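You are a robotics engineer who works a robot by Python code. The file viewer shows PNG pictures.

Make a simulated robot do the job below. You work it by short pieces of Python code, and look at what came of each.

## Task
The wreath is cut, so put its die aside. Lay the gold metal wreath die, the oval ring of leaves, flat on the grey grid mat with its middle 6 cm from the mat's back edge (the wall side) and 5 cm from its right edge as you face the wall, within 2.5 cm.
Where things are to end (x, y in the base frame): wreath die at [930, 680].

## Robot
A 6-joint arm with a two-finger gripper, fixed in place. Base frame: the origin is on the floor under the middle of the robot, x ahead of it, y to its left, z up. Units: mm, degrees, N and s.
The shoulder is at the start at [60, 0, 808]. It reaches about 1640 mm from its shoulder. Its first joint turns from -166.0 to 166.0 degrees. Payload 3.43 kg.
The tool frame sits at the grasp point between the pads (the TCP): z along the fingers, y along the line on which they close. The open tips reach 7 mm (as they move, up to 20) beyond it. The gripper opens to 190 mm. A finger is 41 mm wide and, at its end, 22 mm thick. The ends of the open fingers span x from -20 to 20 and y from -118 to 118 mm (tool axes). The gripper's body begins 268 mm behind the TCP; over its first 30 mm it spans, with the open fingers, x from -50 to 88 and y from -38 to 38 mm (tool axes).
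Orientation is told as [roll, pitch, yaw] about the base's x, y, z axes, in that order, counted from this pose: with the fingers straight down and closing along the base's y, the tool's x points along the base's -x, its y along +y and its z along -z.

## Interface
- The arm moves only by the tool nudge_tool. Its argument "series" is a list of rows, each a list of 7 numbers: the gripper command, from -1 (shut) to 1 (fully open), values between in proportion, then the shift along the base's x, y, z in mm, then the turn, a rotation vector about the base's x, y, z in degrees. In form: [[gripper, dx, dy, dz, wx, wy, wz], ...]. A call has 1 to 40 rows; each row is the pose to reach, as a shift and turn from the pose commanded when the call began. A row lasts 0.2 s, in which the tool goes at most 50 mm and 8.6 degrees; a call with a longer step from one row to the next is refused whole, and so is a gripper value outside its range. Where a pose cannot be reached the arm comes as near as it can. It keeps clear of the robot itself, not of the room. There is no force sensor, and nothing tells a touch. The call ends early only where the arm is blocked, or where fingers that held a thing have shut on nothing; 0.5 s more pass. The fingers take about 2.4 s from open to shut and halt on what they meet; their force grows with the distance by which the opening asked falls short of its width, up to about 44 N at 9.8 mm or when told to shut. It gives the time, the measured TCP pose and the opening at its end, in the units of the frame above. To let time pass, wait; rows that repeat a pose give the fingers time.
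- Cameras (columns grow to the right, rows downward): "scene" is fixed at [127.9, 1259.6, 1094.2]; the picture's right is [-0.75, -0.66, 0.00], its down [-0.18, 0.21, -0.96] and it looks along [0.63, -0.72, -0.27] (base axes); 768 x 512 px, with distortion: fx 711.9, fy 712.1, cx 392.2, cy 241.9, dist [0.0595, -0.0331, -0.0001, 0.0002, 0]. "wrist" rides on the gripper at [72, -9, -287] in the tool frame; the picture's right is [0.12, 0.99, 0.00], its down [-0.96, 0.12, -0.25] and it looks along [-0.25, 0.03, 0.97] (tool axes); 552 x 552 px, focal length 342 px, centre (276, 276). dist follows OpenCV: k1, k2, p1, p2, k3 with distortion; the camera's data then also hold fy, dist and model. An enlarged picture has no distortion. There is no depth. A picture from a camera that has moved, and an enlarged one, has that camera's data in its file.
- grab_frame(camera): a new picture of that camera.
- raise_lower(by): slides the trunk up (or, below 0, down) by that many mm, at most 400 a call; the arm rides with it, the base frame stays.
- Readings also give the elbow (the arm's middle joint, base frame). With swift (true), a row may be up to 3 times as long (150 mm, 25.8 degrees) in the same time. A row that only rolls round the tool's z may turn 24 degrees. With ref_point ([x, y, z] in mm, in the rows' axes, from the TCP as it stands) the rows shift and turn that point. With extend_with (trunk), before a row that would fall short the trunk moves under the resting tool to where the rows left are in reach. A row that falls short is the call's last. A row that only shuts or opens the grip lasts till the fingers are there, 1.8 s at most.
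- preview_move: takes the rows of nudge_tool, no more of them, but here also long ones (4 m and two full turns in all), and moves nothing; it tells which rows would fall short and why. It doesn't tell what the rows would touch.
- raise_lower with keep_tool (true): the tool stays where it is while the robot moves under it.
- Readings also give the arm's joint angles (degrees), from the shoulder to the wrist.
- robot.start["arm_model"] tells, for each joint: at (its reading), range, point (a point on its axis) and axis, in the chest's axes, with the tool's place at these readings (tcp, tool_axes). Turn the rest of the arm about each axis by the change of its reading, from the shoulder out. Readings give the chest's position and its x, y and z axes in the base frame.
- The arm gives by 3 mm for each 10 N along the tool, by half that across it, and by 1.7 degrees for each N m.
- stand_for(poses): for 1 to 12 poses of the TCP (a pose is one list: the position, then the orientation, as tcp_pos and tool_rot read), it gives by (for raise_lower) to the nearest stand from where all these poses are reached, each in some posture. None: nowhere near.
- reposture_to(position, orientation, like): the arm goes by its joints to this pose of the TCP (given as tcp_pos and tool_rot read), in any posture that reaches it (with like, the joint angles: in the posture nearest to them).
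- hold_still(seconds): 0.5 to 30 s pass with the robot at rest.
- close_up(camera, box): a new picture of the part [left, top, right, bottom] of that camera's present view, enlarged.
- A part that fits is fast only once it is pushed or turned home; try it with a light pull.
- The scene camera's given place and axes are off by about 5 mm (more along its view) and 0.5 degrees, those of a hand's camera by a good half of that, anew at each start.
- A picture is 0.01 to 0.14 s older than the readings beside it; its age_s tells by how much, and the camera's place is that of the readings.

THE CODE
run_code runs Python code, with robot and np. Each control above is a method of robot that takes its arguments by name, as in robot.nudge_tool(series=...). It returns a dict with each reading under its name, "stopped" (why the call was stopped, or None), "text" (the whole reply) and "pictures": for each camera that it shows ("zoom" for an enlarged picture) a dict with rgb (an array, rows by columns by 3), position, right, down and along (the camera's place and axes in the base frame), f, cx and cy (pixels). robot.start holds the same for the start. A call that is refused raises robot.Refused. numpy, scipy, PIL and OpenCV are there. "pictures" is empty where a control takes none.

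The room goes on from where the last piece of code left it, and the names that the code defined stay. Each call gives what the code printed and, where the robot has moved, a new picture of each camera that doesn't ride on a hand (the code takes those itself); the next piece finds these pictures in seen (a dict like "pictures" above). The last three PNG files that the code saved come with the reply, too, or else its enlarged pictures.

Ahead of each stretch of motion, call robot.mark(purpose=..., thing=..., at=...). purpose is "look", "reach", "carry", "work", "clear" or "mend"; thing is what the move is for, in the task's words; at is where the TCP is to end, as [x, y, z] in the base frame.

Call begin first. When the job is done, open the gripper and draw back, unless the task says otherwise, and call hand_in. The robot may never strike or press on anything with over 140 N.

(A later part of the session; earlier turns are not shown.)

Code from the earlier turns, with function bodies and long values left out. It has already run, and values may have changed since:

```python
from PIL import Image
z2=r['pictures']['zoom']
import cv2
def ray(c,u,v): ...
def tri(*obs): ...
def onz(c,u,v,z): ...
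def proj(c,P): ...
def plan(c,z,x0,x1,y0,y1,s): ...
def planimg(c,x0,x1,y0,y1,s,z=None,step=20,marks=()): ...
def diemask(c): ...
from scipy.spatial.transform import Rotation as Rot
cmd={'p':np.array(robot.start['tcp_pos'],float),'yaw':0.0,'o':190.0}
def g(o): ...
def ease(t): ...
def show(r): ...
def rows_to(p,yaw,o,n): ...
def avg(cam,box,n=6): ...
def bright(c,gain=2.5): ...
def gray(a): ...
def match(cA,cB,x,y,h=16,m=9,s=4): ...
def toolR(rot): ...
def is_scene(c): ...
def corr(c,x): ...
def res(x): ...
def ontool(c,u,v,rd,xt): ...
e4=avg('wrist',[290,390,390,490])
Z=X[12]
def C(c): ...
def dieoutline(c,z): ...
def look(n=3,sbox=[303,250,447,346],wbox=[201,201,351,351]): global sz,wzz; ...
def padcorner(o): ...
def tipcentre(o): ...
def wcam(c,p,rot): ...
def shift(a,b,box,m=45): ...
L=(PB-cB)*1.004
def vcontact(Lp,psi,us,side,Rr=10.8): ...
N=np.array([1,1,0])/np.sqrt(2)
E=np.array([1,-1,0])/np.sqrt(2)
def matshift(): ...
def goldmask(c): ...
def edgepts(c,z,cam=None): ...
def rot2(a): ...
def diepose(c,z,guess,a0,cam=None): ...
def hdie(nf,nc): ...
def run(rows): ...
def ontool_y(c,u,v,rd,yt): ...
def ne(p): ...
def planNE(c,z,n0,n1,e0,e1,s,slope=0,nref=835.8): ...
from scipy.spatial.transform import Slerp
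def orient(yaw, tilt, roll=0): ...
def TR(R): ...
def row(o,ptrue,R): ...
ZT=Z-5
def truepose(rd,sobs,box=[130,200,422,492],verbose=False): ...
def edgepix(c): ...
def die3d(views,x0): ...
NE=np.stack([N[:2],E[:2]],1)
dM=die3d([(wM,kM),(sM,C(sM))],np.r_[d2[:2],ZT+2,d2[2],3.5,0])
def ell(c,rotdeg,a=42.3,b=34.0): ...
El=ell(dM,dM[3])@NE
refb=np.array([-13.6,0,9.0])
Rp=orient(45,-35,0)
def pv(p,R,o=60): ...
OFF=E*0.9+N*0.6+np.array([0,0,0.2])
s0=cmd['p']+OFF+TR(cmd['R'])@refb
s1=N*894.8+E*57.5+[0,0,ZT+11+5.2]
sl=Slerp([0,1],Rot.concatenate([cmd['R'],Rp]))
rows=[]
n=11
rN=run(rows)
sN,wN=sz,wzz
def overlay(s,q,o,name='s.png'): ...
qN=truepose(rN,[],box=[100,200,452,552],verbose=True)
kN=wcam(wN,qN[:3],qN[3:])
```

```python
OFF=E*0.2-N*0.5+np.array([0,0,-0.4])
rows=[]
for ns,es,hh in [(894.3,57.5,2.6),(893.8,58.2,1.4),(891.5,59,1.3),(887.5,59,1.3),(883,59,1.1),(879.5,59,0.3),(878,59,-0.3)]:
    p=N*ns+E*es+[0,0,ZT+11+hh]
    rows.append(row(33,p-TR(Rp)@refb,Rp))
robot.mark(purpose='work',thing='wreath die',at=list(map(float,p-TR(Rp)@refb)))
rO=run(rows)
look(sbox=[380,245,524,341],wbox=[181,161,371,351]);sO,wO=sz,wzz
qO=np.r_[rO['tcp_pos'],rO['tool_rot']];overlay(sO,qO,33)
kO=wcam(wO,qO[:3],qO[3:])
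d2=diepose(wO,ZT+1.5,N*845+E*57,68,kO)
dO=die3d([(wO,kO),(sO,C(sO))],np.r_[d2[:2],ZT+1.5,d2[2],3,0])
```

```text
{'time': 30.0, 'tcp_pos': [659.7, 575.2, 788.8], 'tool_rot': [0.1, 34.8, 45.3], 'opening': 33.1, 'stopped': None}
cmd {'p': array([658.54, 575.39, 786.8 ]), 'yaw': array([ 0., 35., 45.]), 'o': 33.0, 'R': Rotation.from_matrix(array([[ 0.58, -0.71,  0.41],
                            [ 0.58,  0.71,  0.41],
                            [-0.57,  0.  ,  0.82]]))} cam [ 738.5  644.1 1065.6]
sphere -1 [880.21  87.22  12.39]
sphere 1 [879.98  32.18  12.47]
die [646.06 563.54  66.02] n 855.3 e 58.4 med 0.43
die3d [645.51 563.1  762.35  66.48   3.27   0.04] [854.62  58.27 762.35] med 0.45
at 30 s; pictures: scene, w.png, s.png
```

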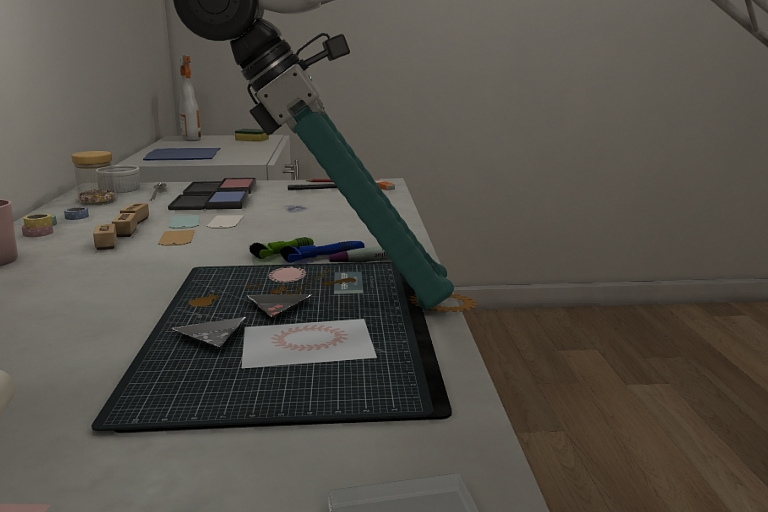

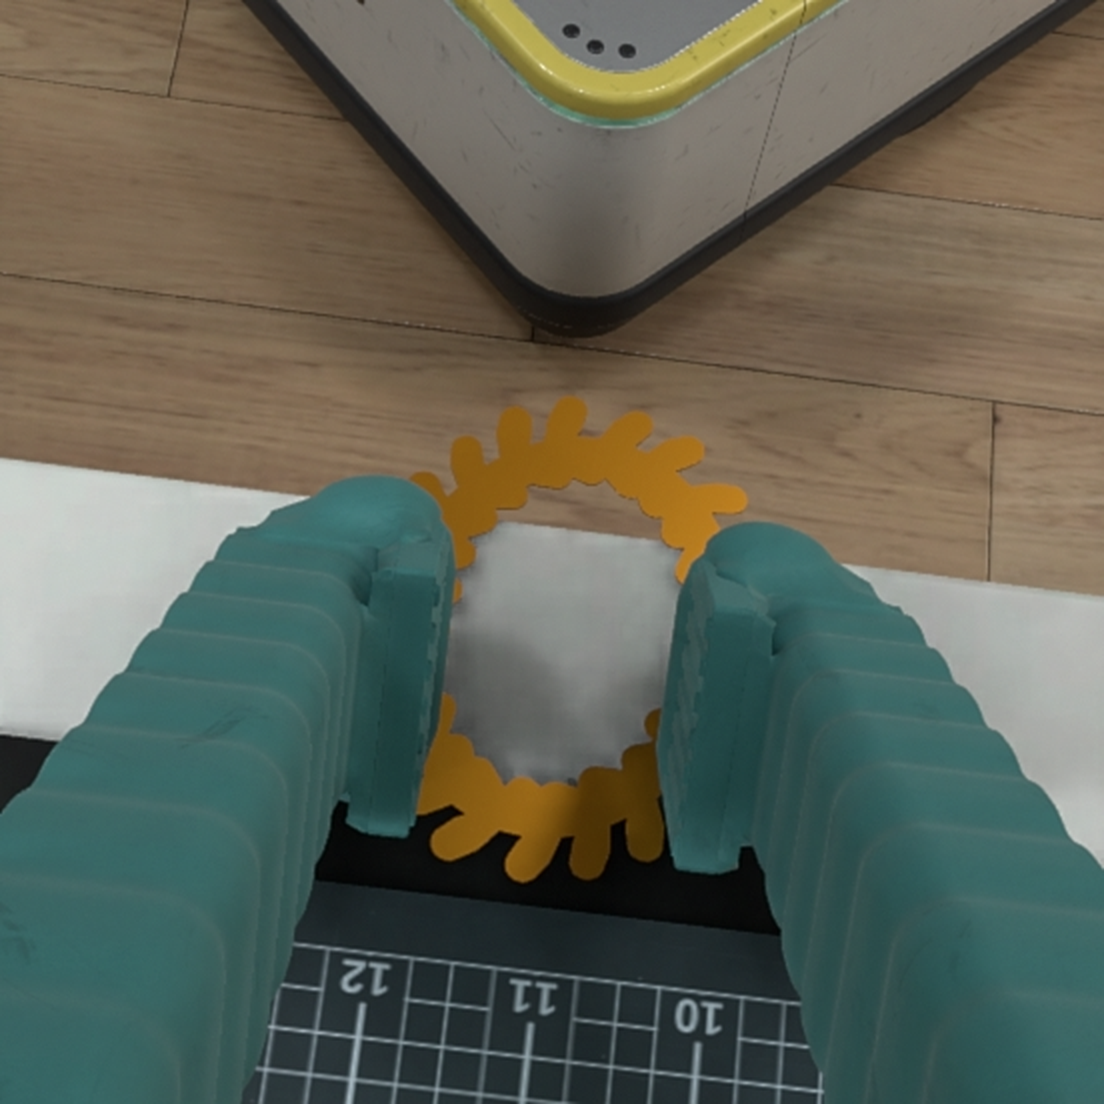

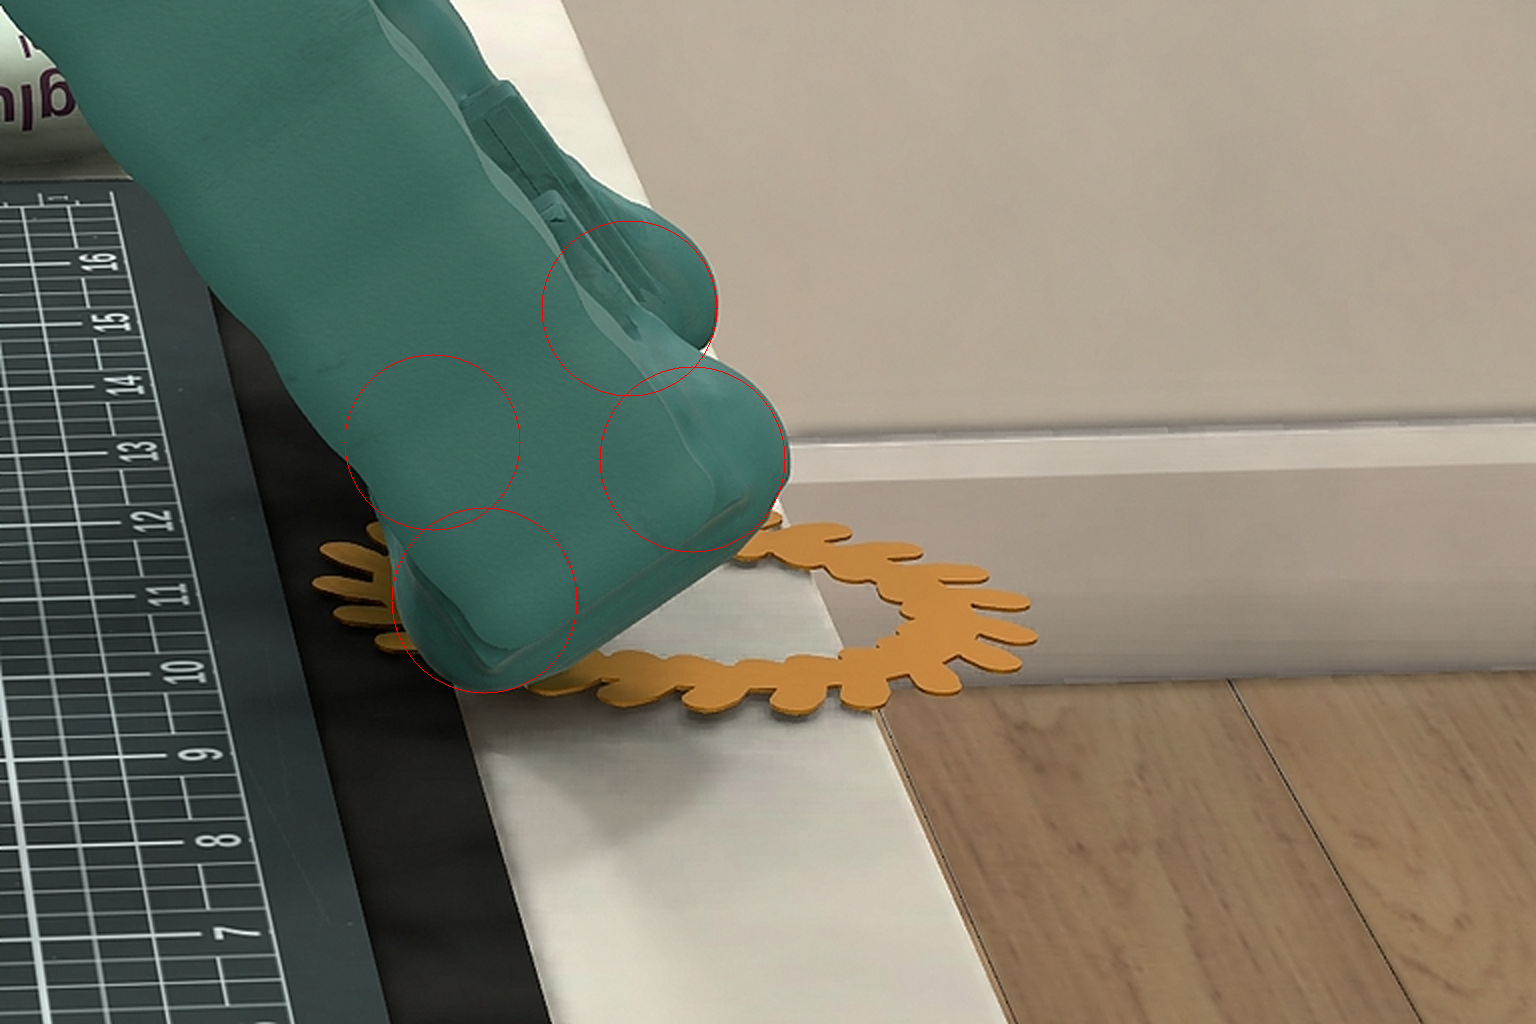

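```python
El=ell(dO,dO[3])@NE
for reff in (6,7,7.9):
    es=np.arange(10,110,0.1);dd=np.array([np.linalg.norm(El-[876,e],axis=1).min() for e in es]);ok=es[dd<reff]
    print(reff,(ok.min()+ok.max())/2,(ok.max()-ok.min())-22.2)
em=float((ok.min()+ok.max())/2)
OFF=E*0.8+N*0.0+np.array([0,0,-0.4])
rows=[]
for ns,hh,o in [(877.3,1.2,46),(876.5,1.0,56),(876,-0.8,56),(875.7,-2.6,56),(875.5,-2.8,48),(874.5,-2.8,48),(872,-2.8,48),(869,-2.8,48),(867.5,-2.8,48)]:
    p=N*ns+E*em+[0,0,ZT+11+hh]
    rows.append(row(o,p-TR(Rp)@refb,Rp))
robot.mark(purpose='mend',thing='wreath die',at=list(map(float,p-TR(Rp)@refb)))
rP=run(rows)
def measure(r,guess,zg=1.5,sbox=[385,245,529,341],wbox=[181,161,371,351]):
    look(sbox=sbox,wbox=wbox)
    q=np.r_[r['tcp_pos'],r['tool_rot']];overlay(sz,q,r['opening'])
    k=wcam(wzz,q[:3],q[3:])
    d2=diepose(wzz,ZT+zg,guess,68,k)
    return sz,wzz,q,k,die3d([(wzz,k),(sz,C(sz))],np.r_[d2[:2],ZT+zg,d2[2],2,0])
sP,wP,qP,kP,dP=measure(rP,N*846+E*58)
```

```text
6 59.199999999999825 49.59999999999974
7 59.199999999999825 51.79999999999973
7.9 59.14999999999983 53.69999999999973
{'time': 33.3, 'tcp_pos': [652.9, 568.1, 786.9], 'tool_rot': [0.1, 34.8, 45.2], 'opening': 47.4, 'stopped': None}
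cmd {'p': array([650.45, 567.93, 784.3 ]), 'yaw': array([ 0., 35., 45.]), 'o': 48.0, 'R': Rotation.from_matrix(array([[ 0.58, -0.71,  0.41],
                            [ 0.58,  0.71,  0.41],
                            [-0.57,  0.  ,  0.82]]))} cam [ 733.3  636.1 1064.7]
sphere -1 [870.43  94.69  10.6 ]
sphere 1 [870.26  25.15  10.7 ]
die [645.32 562.37  66.6 ] n 854.0 e 58.7 med 0.46
die3d [645.13 562.1  761.81  66.89   2.15   0.49] [853.64  58.71 761.81] med 0.41
at 33 s; pictures: scene, w.png, s.png
```

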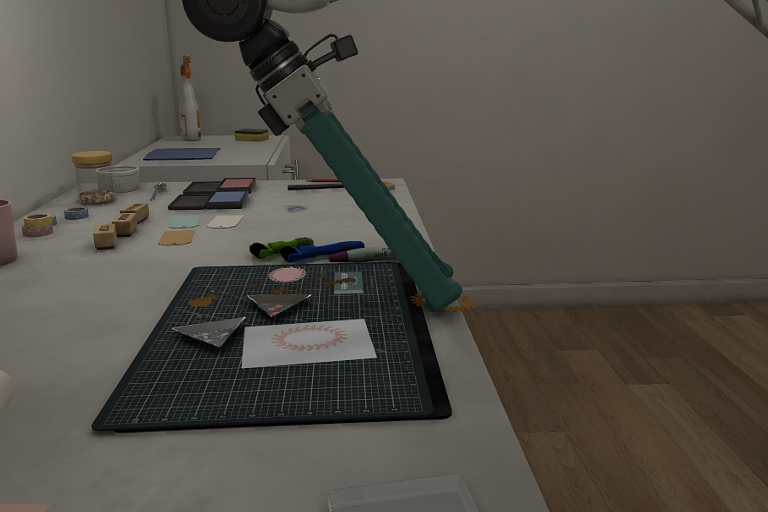

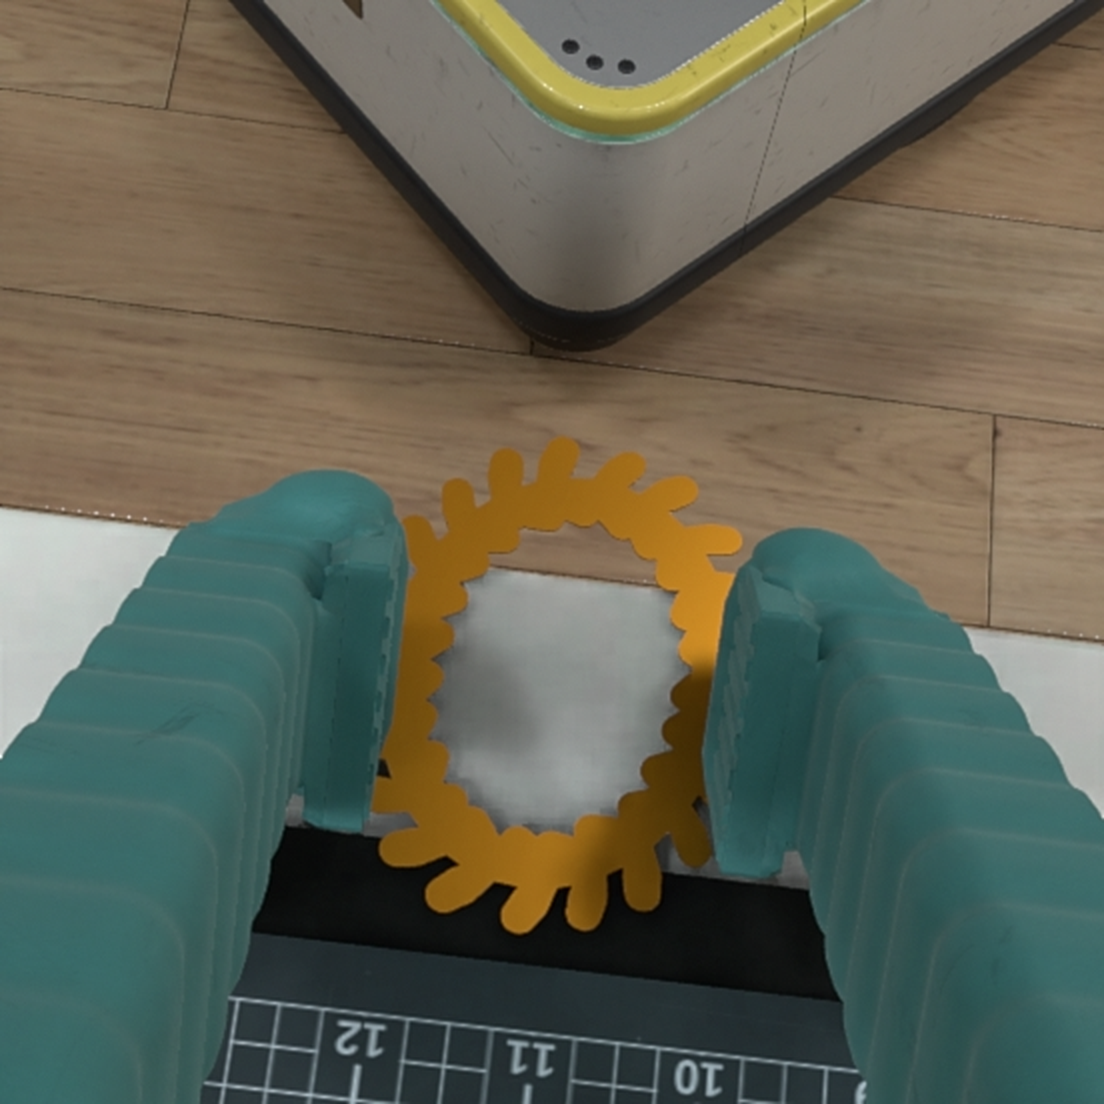

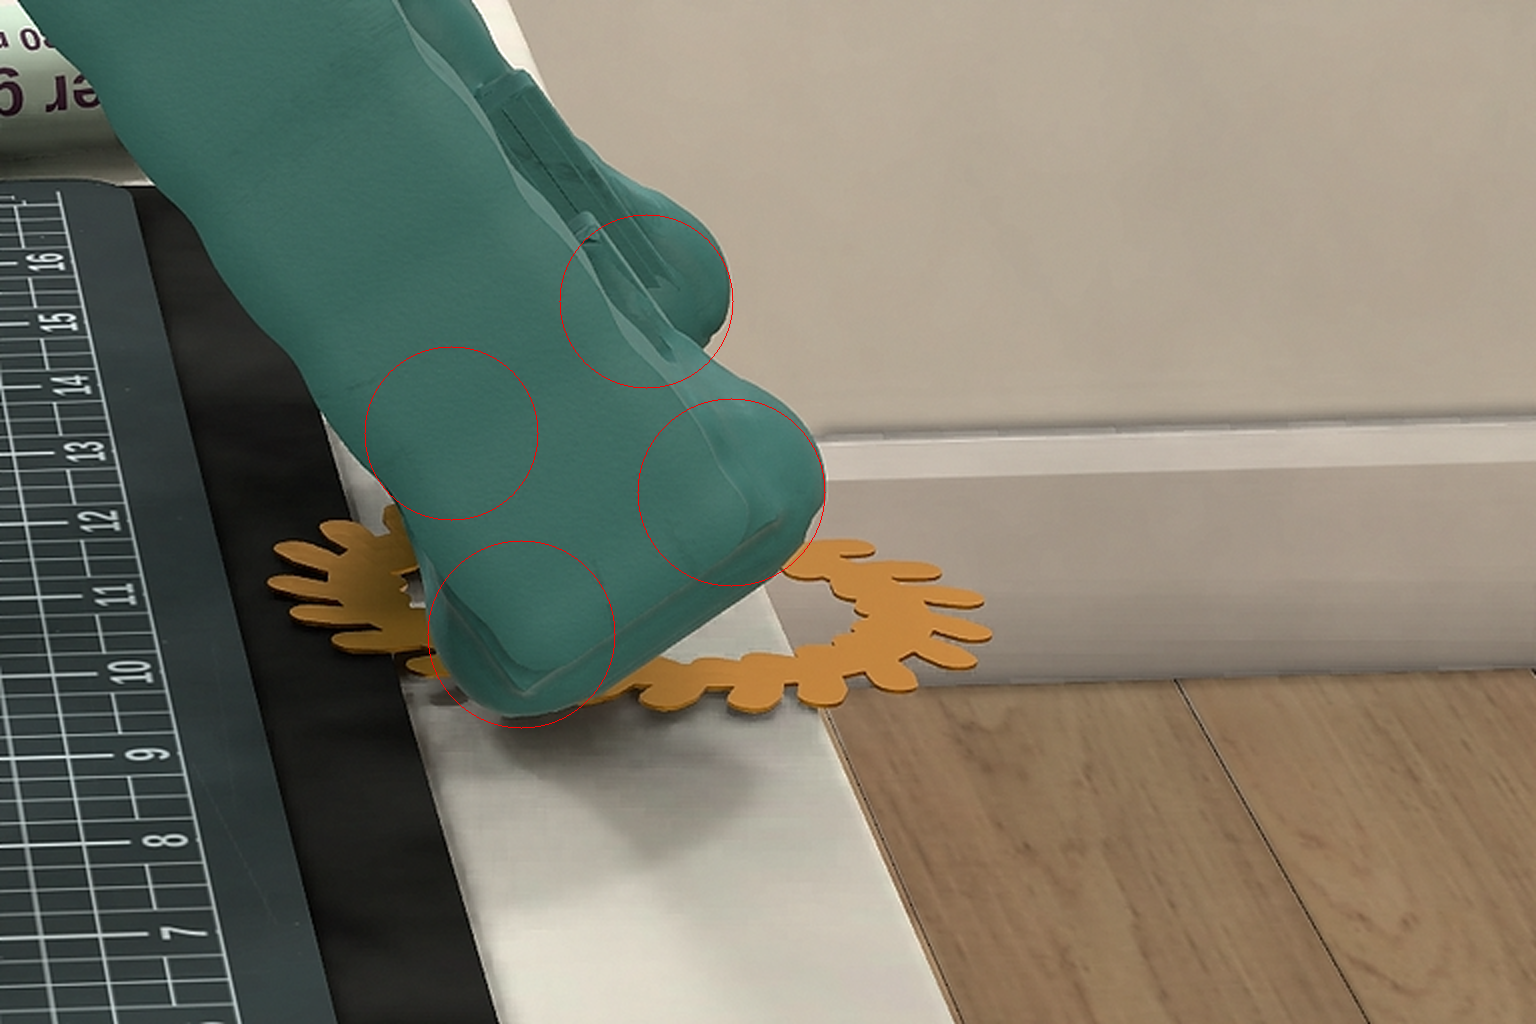

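```python
def Rn(rho): return Rot.from_rotvec(E*rho,degrees=True)*Rot.from_euler('z',-49,degrees=True)
def cen(o,sy): yy,zz=tipcentre(o);return np.array([0,sy*yy,zz])
OFF=E*0.4+N*0.2+np.array([0,0,0.0])
refm=np.array([0,0,8.0])
R1=Rn(10.5);co=N*795+E*55.0+[0,0,ZT+3]
m1=co-TR(R1)@cen(90,-1)+TR(R1)@refm
m0=cmd['p']+OFF+TR(cmd['R'])@refm;print(ne(m0),ne(m1))
sl=Slerp([0,1],Rot.concatenate([cmd['R'],R1]));tot=np.degrees((R1*cmd['R'].inv()).magnitude());print(tot)
w=np.array([0,0.25,0.7]+[1]*11+[0.7,0.3,0.05]);ss=np.cumsum(w)/w.sum();rows=[]
up=[6,14,20,23,25,25,25,25,25,25,24,23,21,17,11,4,0]
for i,(s,h) in enumerate(zip(ss,up)):
    s=min(s,1);R=sl(s);p=m0+(m1-m0)*s+[0,0,h]-TR(R)@refm;o=48 if i<1 else min(90,48+6*i)
    rows.append(row(o,p,R))
    print(round(min((p+TR(R)@(cen(o,sy)+[sx,0,0]))[2]-11-ZT for sy in(-1,1) for sx in(-14.7,14.7)),1),end=' ')
print(robot.preview_move(series=rows)['text'])
robot.mark(purpose='reach',thing='wreath die',at=list(map(float,p)))
rQ=run(rows);print(rQ['joint angles'])
sQ,wQ,qQ,kQ,dQ=measure(rQ,N*854+E*58,2,sbox=[375,245,519,341],wbox=[191,191,361,361])
matshift()
```

```text
[857.13  58.75 777.74] [850.2   58.92 773.13]
102.0561445086459
3.0 10.9 16.5 19.1 20.9 21.1 21.7 22.7 23.9 25.5 24.3 21.7 17.8 11.5 3.7 -4.1 -8.2 every row is in reach
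{'time': 37.1, 'tcp_pos': [641.4, 557.9, 780.4], 'tool_rot': [10.7, 0.7, -49.0], 'opening': 89.7, 'stopped': None}
[-43.7, 20.2, 0.0, 106.3, 0.2, 42.8, 92.7]
cmd {'p': array([641.39, 558.63, 781.  ]), 'yaw': array([ 10.47,   0.73, -48.93]), 'o': 90.0, 'R': Rotation.from_matrix(array([[ 0.66,  0.74, -0.13],
                            [-0.75,  0.64, -0.13],
                            [-0.01,  0.18,  0.98]]))} cam [ 550.6  568.7 1062.7]
sphere -1 [793.49  69.75   2.02]
sphere 1 [903.29  77.68  22.82]
die [644.33 561.99  66.56] n 853.0 e 58.2 med 0.26
die3d [644.41 561.93 762.44  67.09   3.3    0.17] [853.01  58.32 762.44] med 0.26
mat shift [(array([ 0.09, -0.02]), 1.0), (array([ 0.05, -0.01]), 1.0), (array([0.17, 0.16]), 1.0), (array([0.18, 0.08]), 0.99), (array([ 0.09, -0.04]), 0.99)]
at 37 s; pictures: scene, w.png, s.png
```

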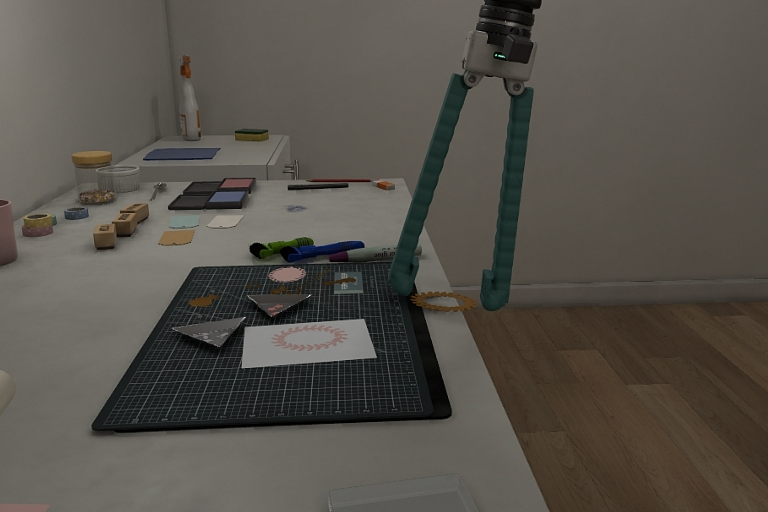

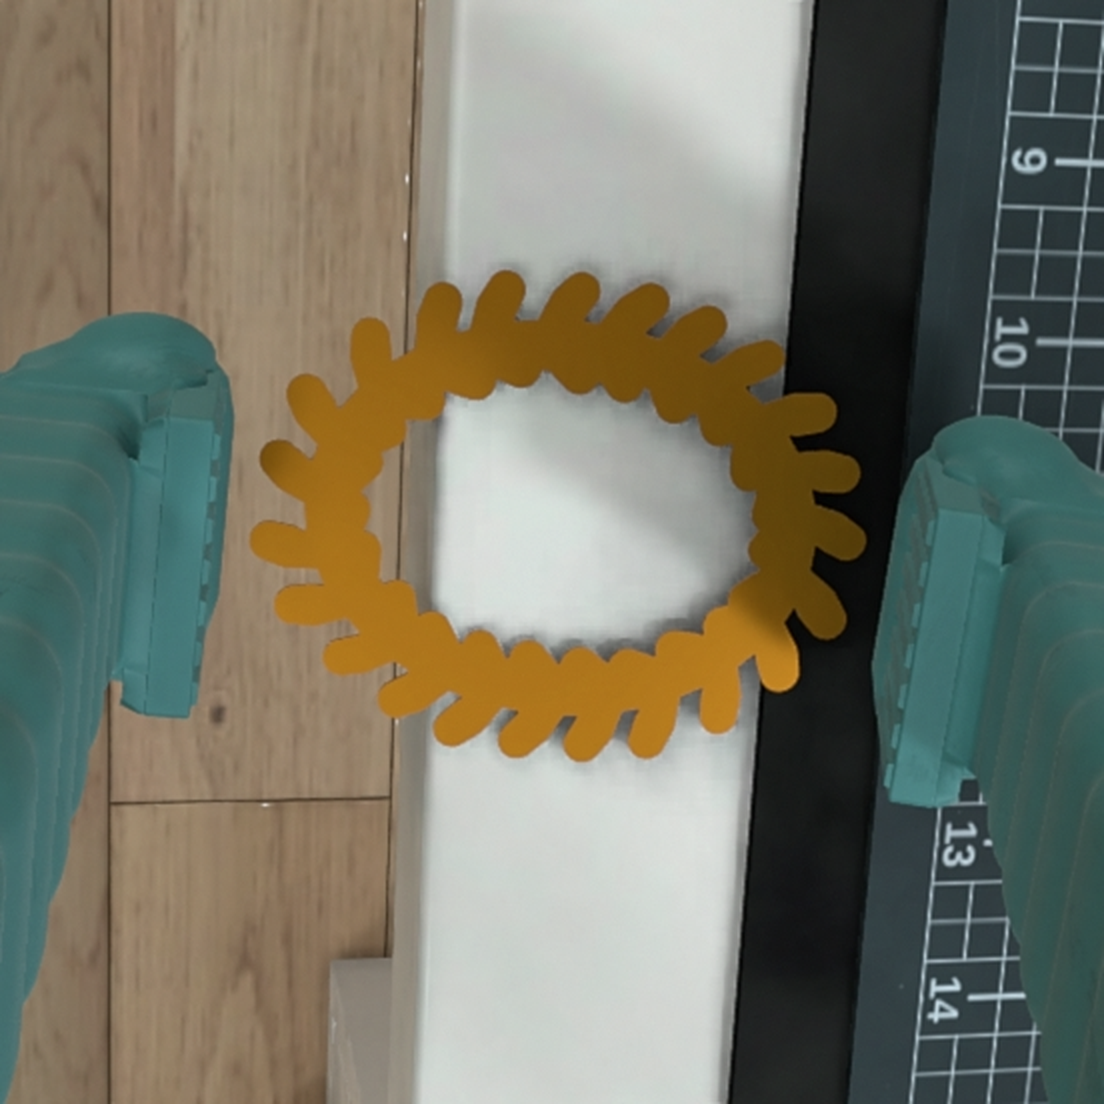

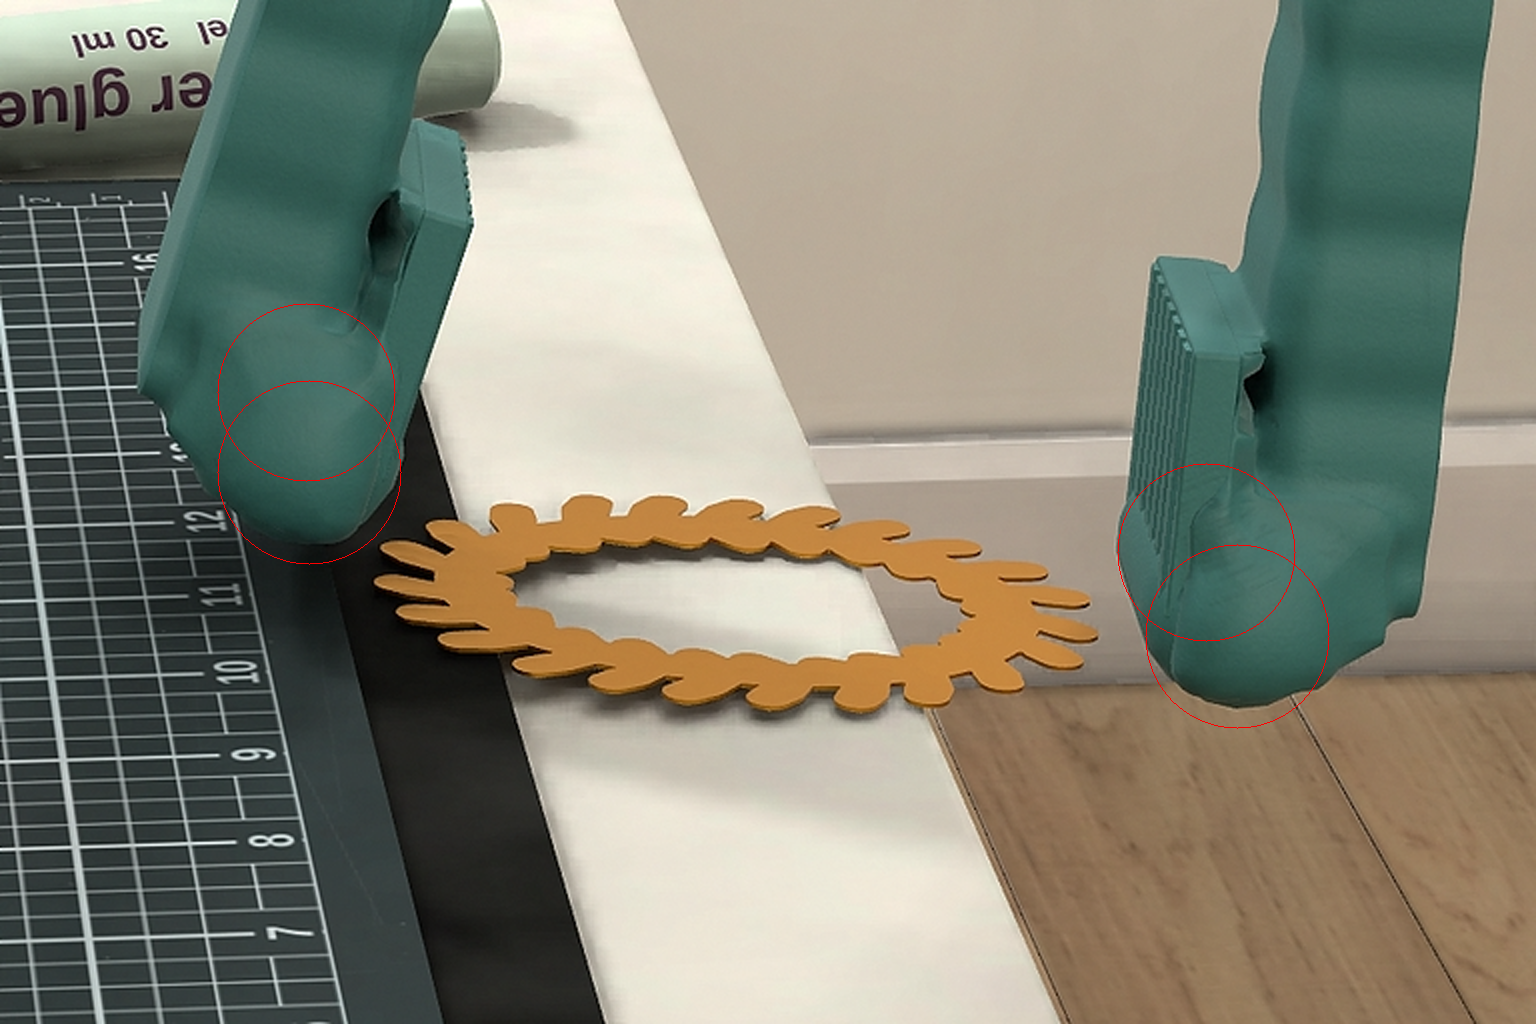

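```python
qQ=truepose(rQ,[(1,1,sQ,473/2,222/2),(-1,1,sQ,460/2,133/2),(1,-1,sQ,1194/2,357/2),(-1,-1,sQ,1154/2,262/2)],box=[250,20,552,322],verbose=True)
overlay(sQ,qQ,89.7)
kQ=wcam(wQ,qQ[:3],qQ[3:]);dQ=die3d([(wQ,kQ),(sQ,C(sQ))],dQ)
def state(q,o,d):
    M=(Rot.from_rotvec(E*d[4]+N*d[5],degrees=True)*Rot.from_euler('z',d[3],degrees=True)).as_matrix()
    Pw=np.c_[L,np.full(len(L),-0.5)]@M.T+d[:3];Pt=(Pw-q[:3])@toolR(q[3:])
    for sy in(-1,1):
        i=(Pt[:,1]*sy).argmax();c=cen(o,sy)
        print('side',sy,'tip centre',ne(q[:3]+toolR(q[3:])@c)-[0,0,ZT],'die end',ne(Pw[i])-[0,0,ZT],'| tool x',Pt[i,0].round(1),'gap',(abs(c[1])-11-abs(Pt[i,1])).round(1),'above equator',(c[2]-Pt[i,2]).round(1))
state(qQ,89.7,dQ)
print('table edge',[ne(onz(kQ,u/2,v/2,ZT)) for u,v in [(456,0),(413,1100)]],'black',[ne(onz(kQ,u/2,v/2,ZT+3)) for u,v in [(819,0),(732,1100)]])
print('cmd',ne(cmd['p']+OFF+TR(cmd['R'])@cen(90,-1))-[0,0,ZT])
print('blue brayer', tri((z2,622,66),(e4,91,303)),'green',tri((z2,478,46),(e4,235,474)))
```

```text
790 590 None 0
808 562 None 0
775 625 [774.83 624.64 765.52] 0.3268052041530609
835 600 None 0
858 635 None 0
885 600 None 0
897 625 None 0
596 748 [596.08 746.27 765.52] 0.9595929384231567
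678 680 [677.78 678.78 765.52] 0.9617653489112854
686 850 [685.78 848.27 765.52] 0.9823288917541504
690 770 [690.15 768.94 765.52] 0.9670308232307434
660 750 [660.24 748.99 765.52] 0.9854366779327393
765 580 None 0
pose [641.04 558.32 781.89  10.48   0.81 -48.98] n 5 rms 1.25
sphere -1 [793.47  69.18   3.68]
sphere 1 [903.34  77.11  24.07]
die3d [644.33 562.24 762.56  67.18   3.34   0.18] [853.18  58.04 762.56] med 0.24
side -1 tip centre [794.49  54.52   3.89] die end [809.48  60.47  -1.02] | tool x -5.0 gap 3.2 above equator -7.6
side 1 tip centre [904.36  62.45  24.27] die end [896.24  60.69   4.04] | tool x 0.9 gap 0.8 above equator -18.4
table edge [array([835.17, -12.12, 760.52]), array([835.16, 147.29, 760.52])] black [array([883.88, -14.54, 763.52]), array([883.71, 148.19, 763.52])]
cmd [795.  55.   3.]
blue brayer (array([918.41, 583.19, 774.3 ]), [3.01, 3.01]) green (array([968.93, 596.76, 773.34]), [2.71, 2.71])
at 37 s; pictures: s.png
```

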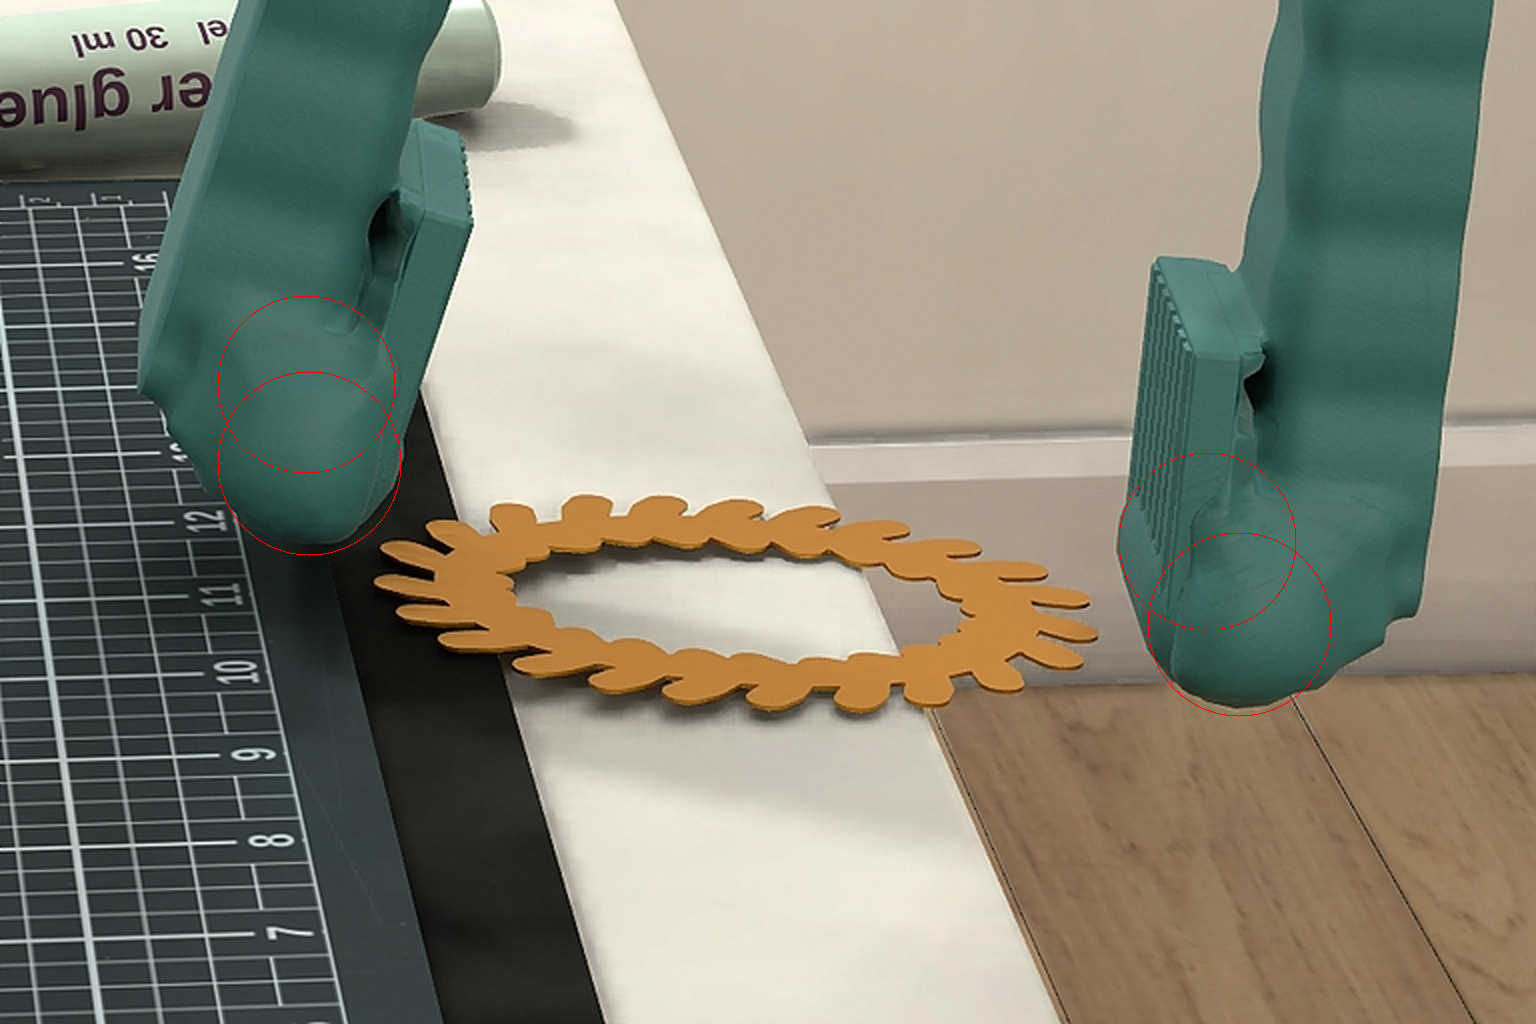

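```python
OFF=OFF-N*0.5-E*0.5+np.array([0,0,1.1])
def orow(n_,z_,rho,o,og=None,e_=55.3):
    R=Rn(rho);return row(o,N*n_+E*e_+[0,0,ZT+z_]-TR(R)@cen(o if og is None else og,-1),R)
rows=[orow(*a,86) for a in [(796.5,2.8,10.5),(798,1.5,10.6),(799.6,1.1,10.7),(800.6,0.4,10.9),(801.5,-1.4,11.3),(802.4,-3.2,11.6),(803,-4.2,11.8)]]
robot.mark(purpose='reach',thing='wreath die',at=list(map(float,cmd['p']+rows[-1][1:4])))
rR=run(rows)
def measure2(r,x0,sbox=[375,245,519,341],wbox=[191,191,361,361],pbox=[250,20,552,322]):
    look(n=2,sbox=sbox,wbox=wbox)
    q=truepose(r,[],box=pbox);k=wcam(wzz,q[:3],q[3:]);best=None
    import io,contextlib
    for t in x0:
        buf=io.StringIO()
        with contextlib.redirect_stdout(buf): d=die3d([(wzz,k),(sz,C(sz))],t)
        med=float(buf.getvalue().split('med')[-1])
        if best is None or med<best[0]: best=(med,d,buf.getvalue())
    print(best[2],end='');state(q,r['opening'],best[1]);return sz,wzz,q,best[1]
def guesses(ms,gs): return [np.r_[N*(835.2+m*np.cos(np.radians(t)))+E*58+[0,0,ZT+1+m*np.sin(np.radians(t))],67,t,0] for m in ms for t in gs]
sR,wR,qR,dR=measure2(rR,guesses((18,21),(4,10,16,20)))
```

```text
{'time': 39.0, 'tcp_pos': [646.0, 562.3, 772.7], 'tool_rot': [11.6, 0.6, -48.9], 'opening': 85.8, 'stopped': None}
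cmd {'p': array([646.16, 562.47, 773.72]), 'yaw': array([ 11.77,   0.82, -48.92]), 'o': 86.0, 'R': Rotation.from_matrix(array([[ 0.66,  0.74, -0.14],
                            [-0.75,  0.64, -0.14],
                            [-0.01,  0.2 ,  0.98]]))} cam [ 550.6  569.2 1054.9]
pose [645.39 561.92 773.24  11.47   0.87 -48.89] n 5 rms 1.13
die3d [643.09 560.85 767.12  67.19  23.04   2.52] [851.31  58.15 767.12] med 0.33
side -1 tip centre [802.36  55.26  -5.5 ] die end [811.22  60.18 -11.1 ] | tool x -4.4 gap -3.1 above equator -7.2
side 1 tip centre [908.06  62.77  16.  ] die end [891.2   61.15  22.89] | tool x 0.6 gap 4.2 above equator 10.1
at 39 s; pictures: scene, s.png, w.png
```

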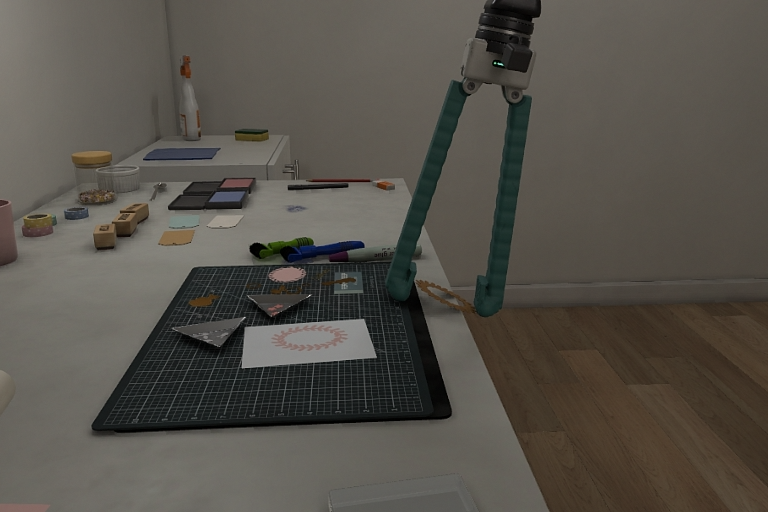

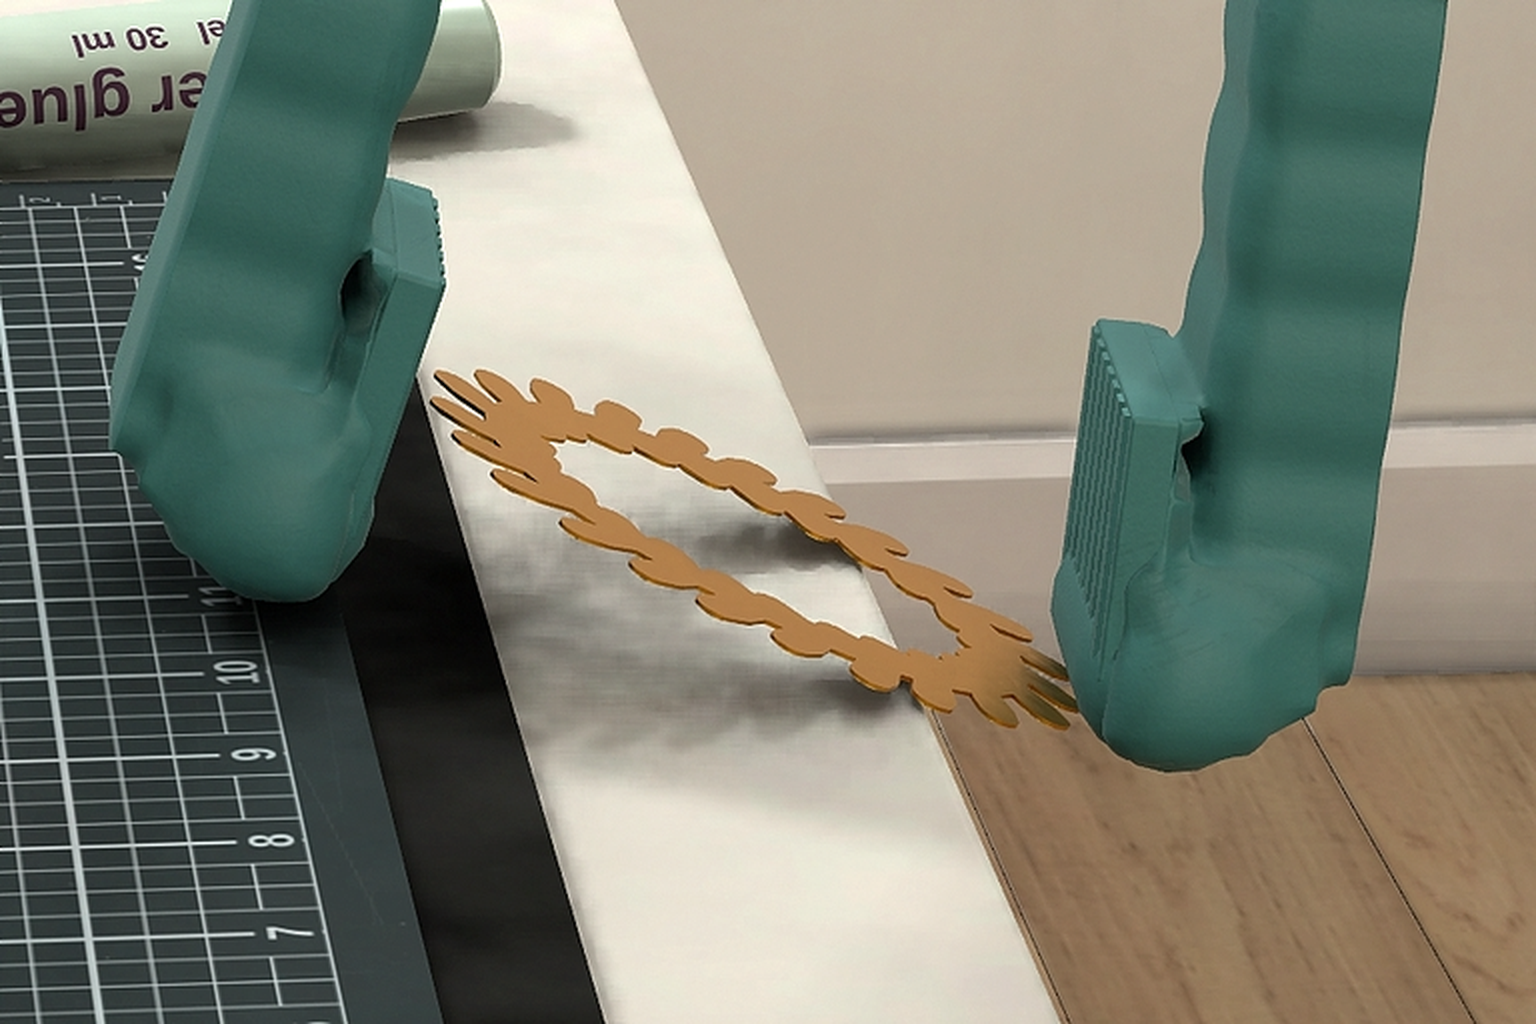

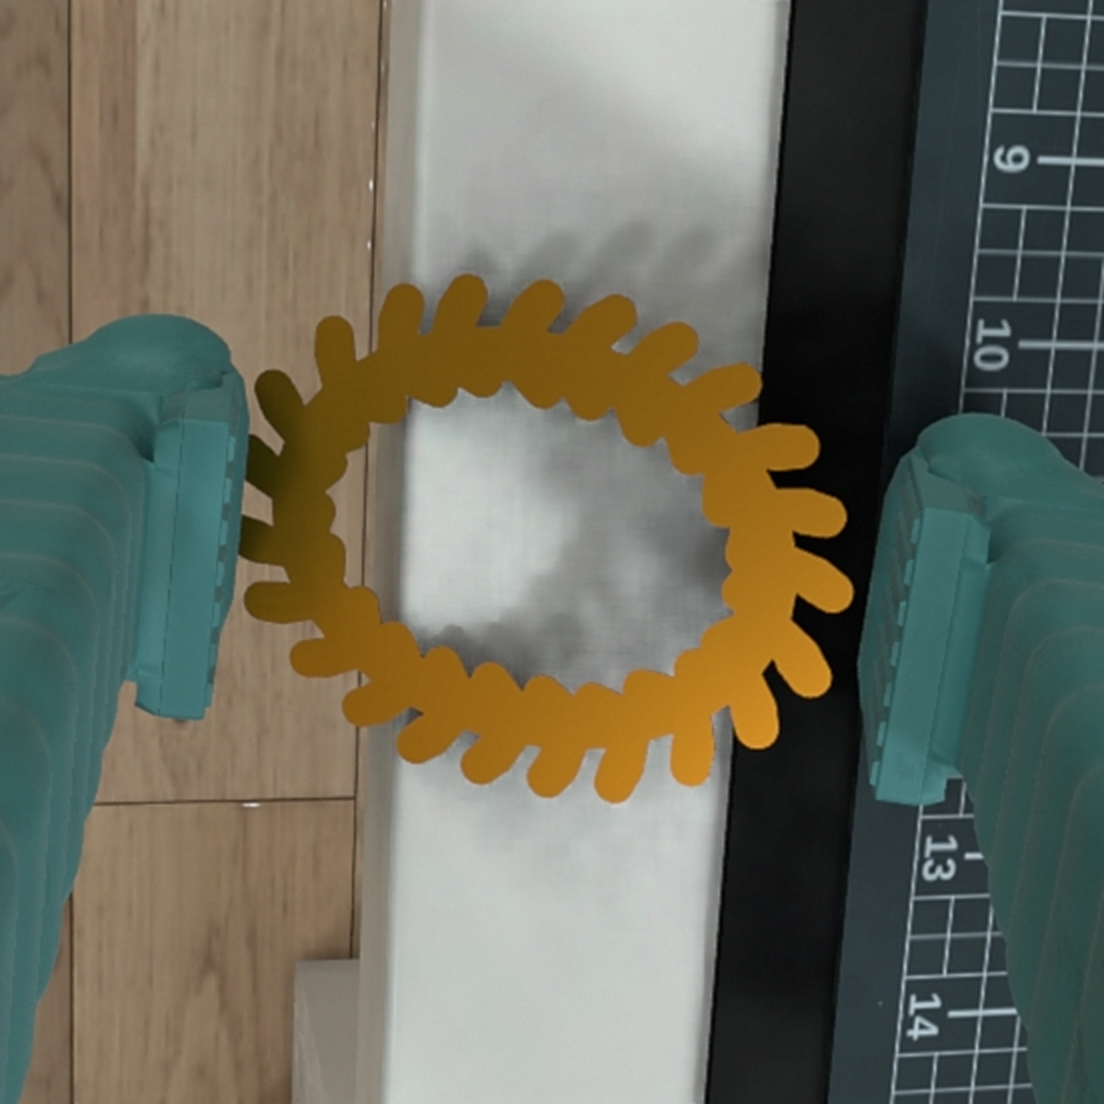

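```python
rows=[orow(*a,86) for a in [(802.3,-4.3,12.2),(801.3,-4.8,12.7),(800.4,-5.6,13.2)]]
rS=run(rows)
sS,wS,qS,dS=measure2(rS,guesses((17.5,),(4,12,16,20,24)))
```

```text
{'time': 40.0, 'tcp_pos': [645.3, 559.7, 774.8], 'tool_rot': [13.0, 0.9, -48.9], 'opening': 85.8, 'stopped': None}
cmd {'p': array([643.99, 560.3 , 773.57]), 'yaw': array([ 13.17,   0.91, -48.89]), 'o': 86.0, 'R': Rotation.from_matrix(array([[ 0.66,  0.74, -0.16],
                            [-0.75,  0.64, -0.16],
                            [-0.02,  0.23,  0.97]]))} cam [ 545.4  562.4 1051.9]
pose [643.91 559.85 773.92  12.78   1.12 -48.9 ] n 5 rms 1.22
die3d [641.19 558.71 766.1   67.53  24.76   2.41] [848.46  58.32 766.1 ] med 0.31
side -1 tip centre [800.29  55.59  -5.99] die end [808.93  60.61 -13.32] | tool x -4.6 gap -3.9 above equator -9.0
side 1 tip centre [905.46  63.23  17.92] die end [887.85  61.07  23.08] | tool x 1.1 gap 5.1 above equator 8.9
at 40 s; pictures: scene, s.png, w.png
```

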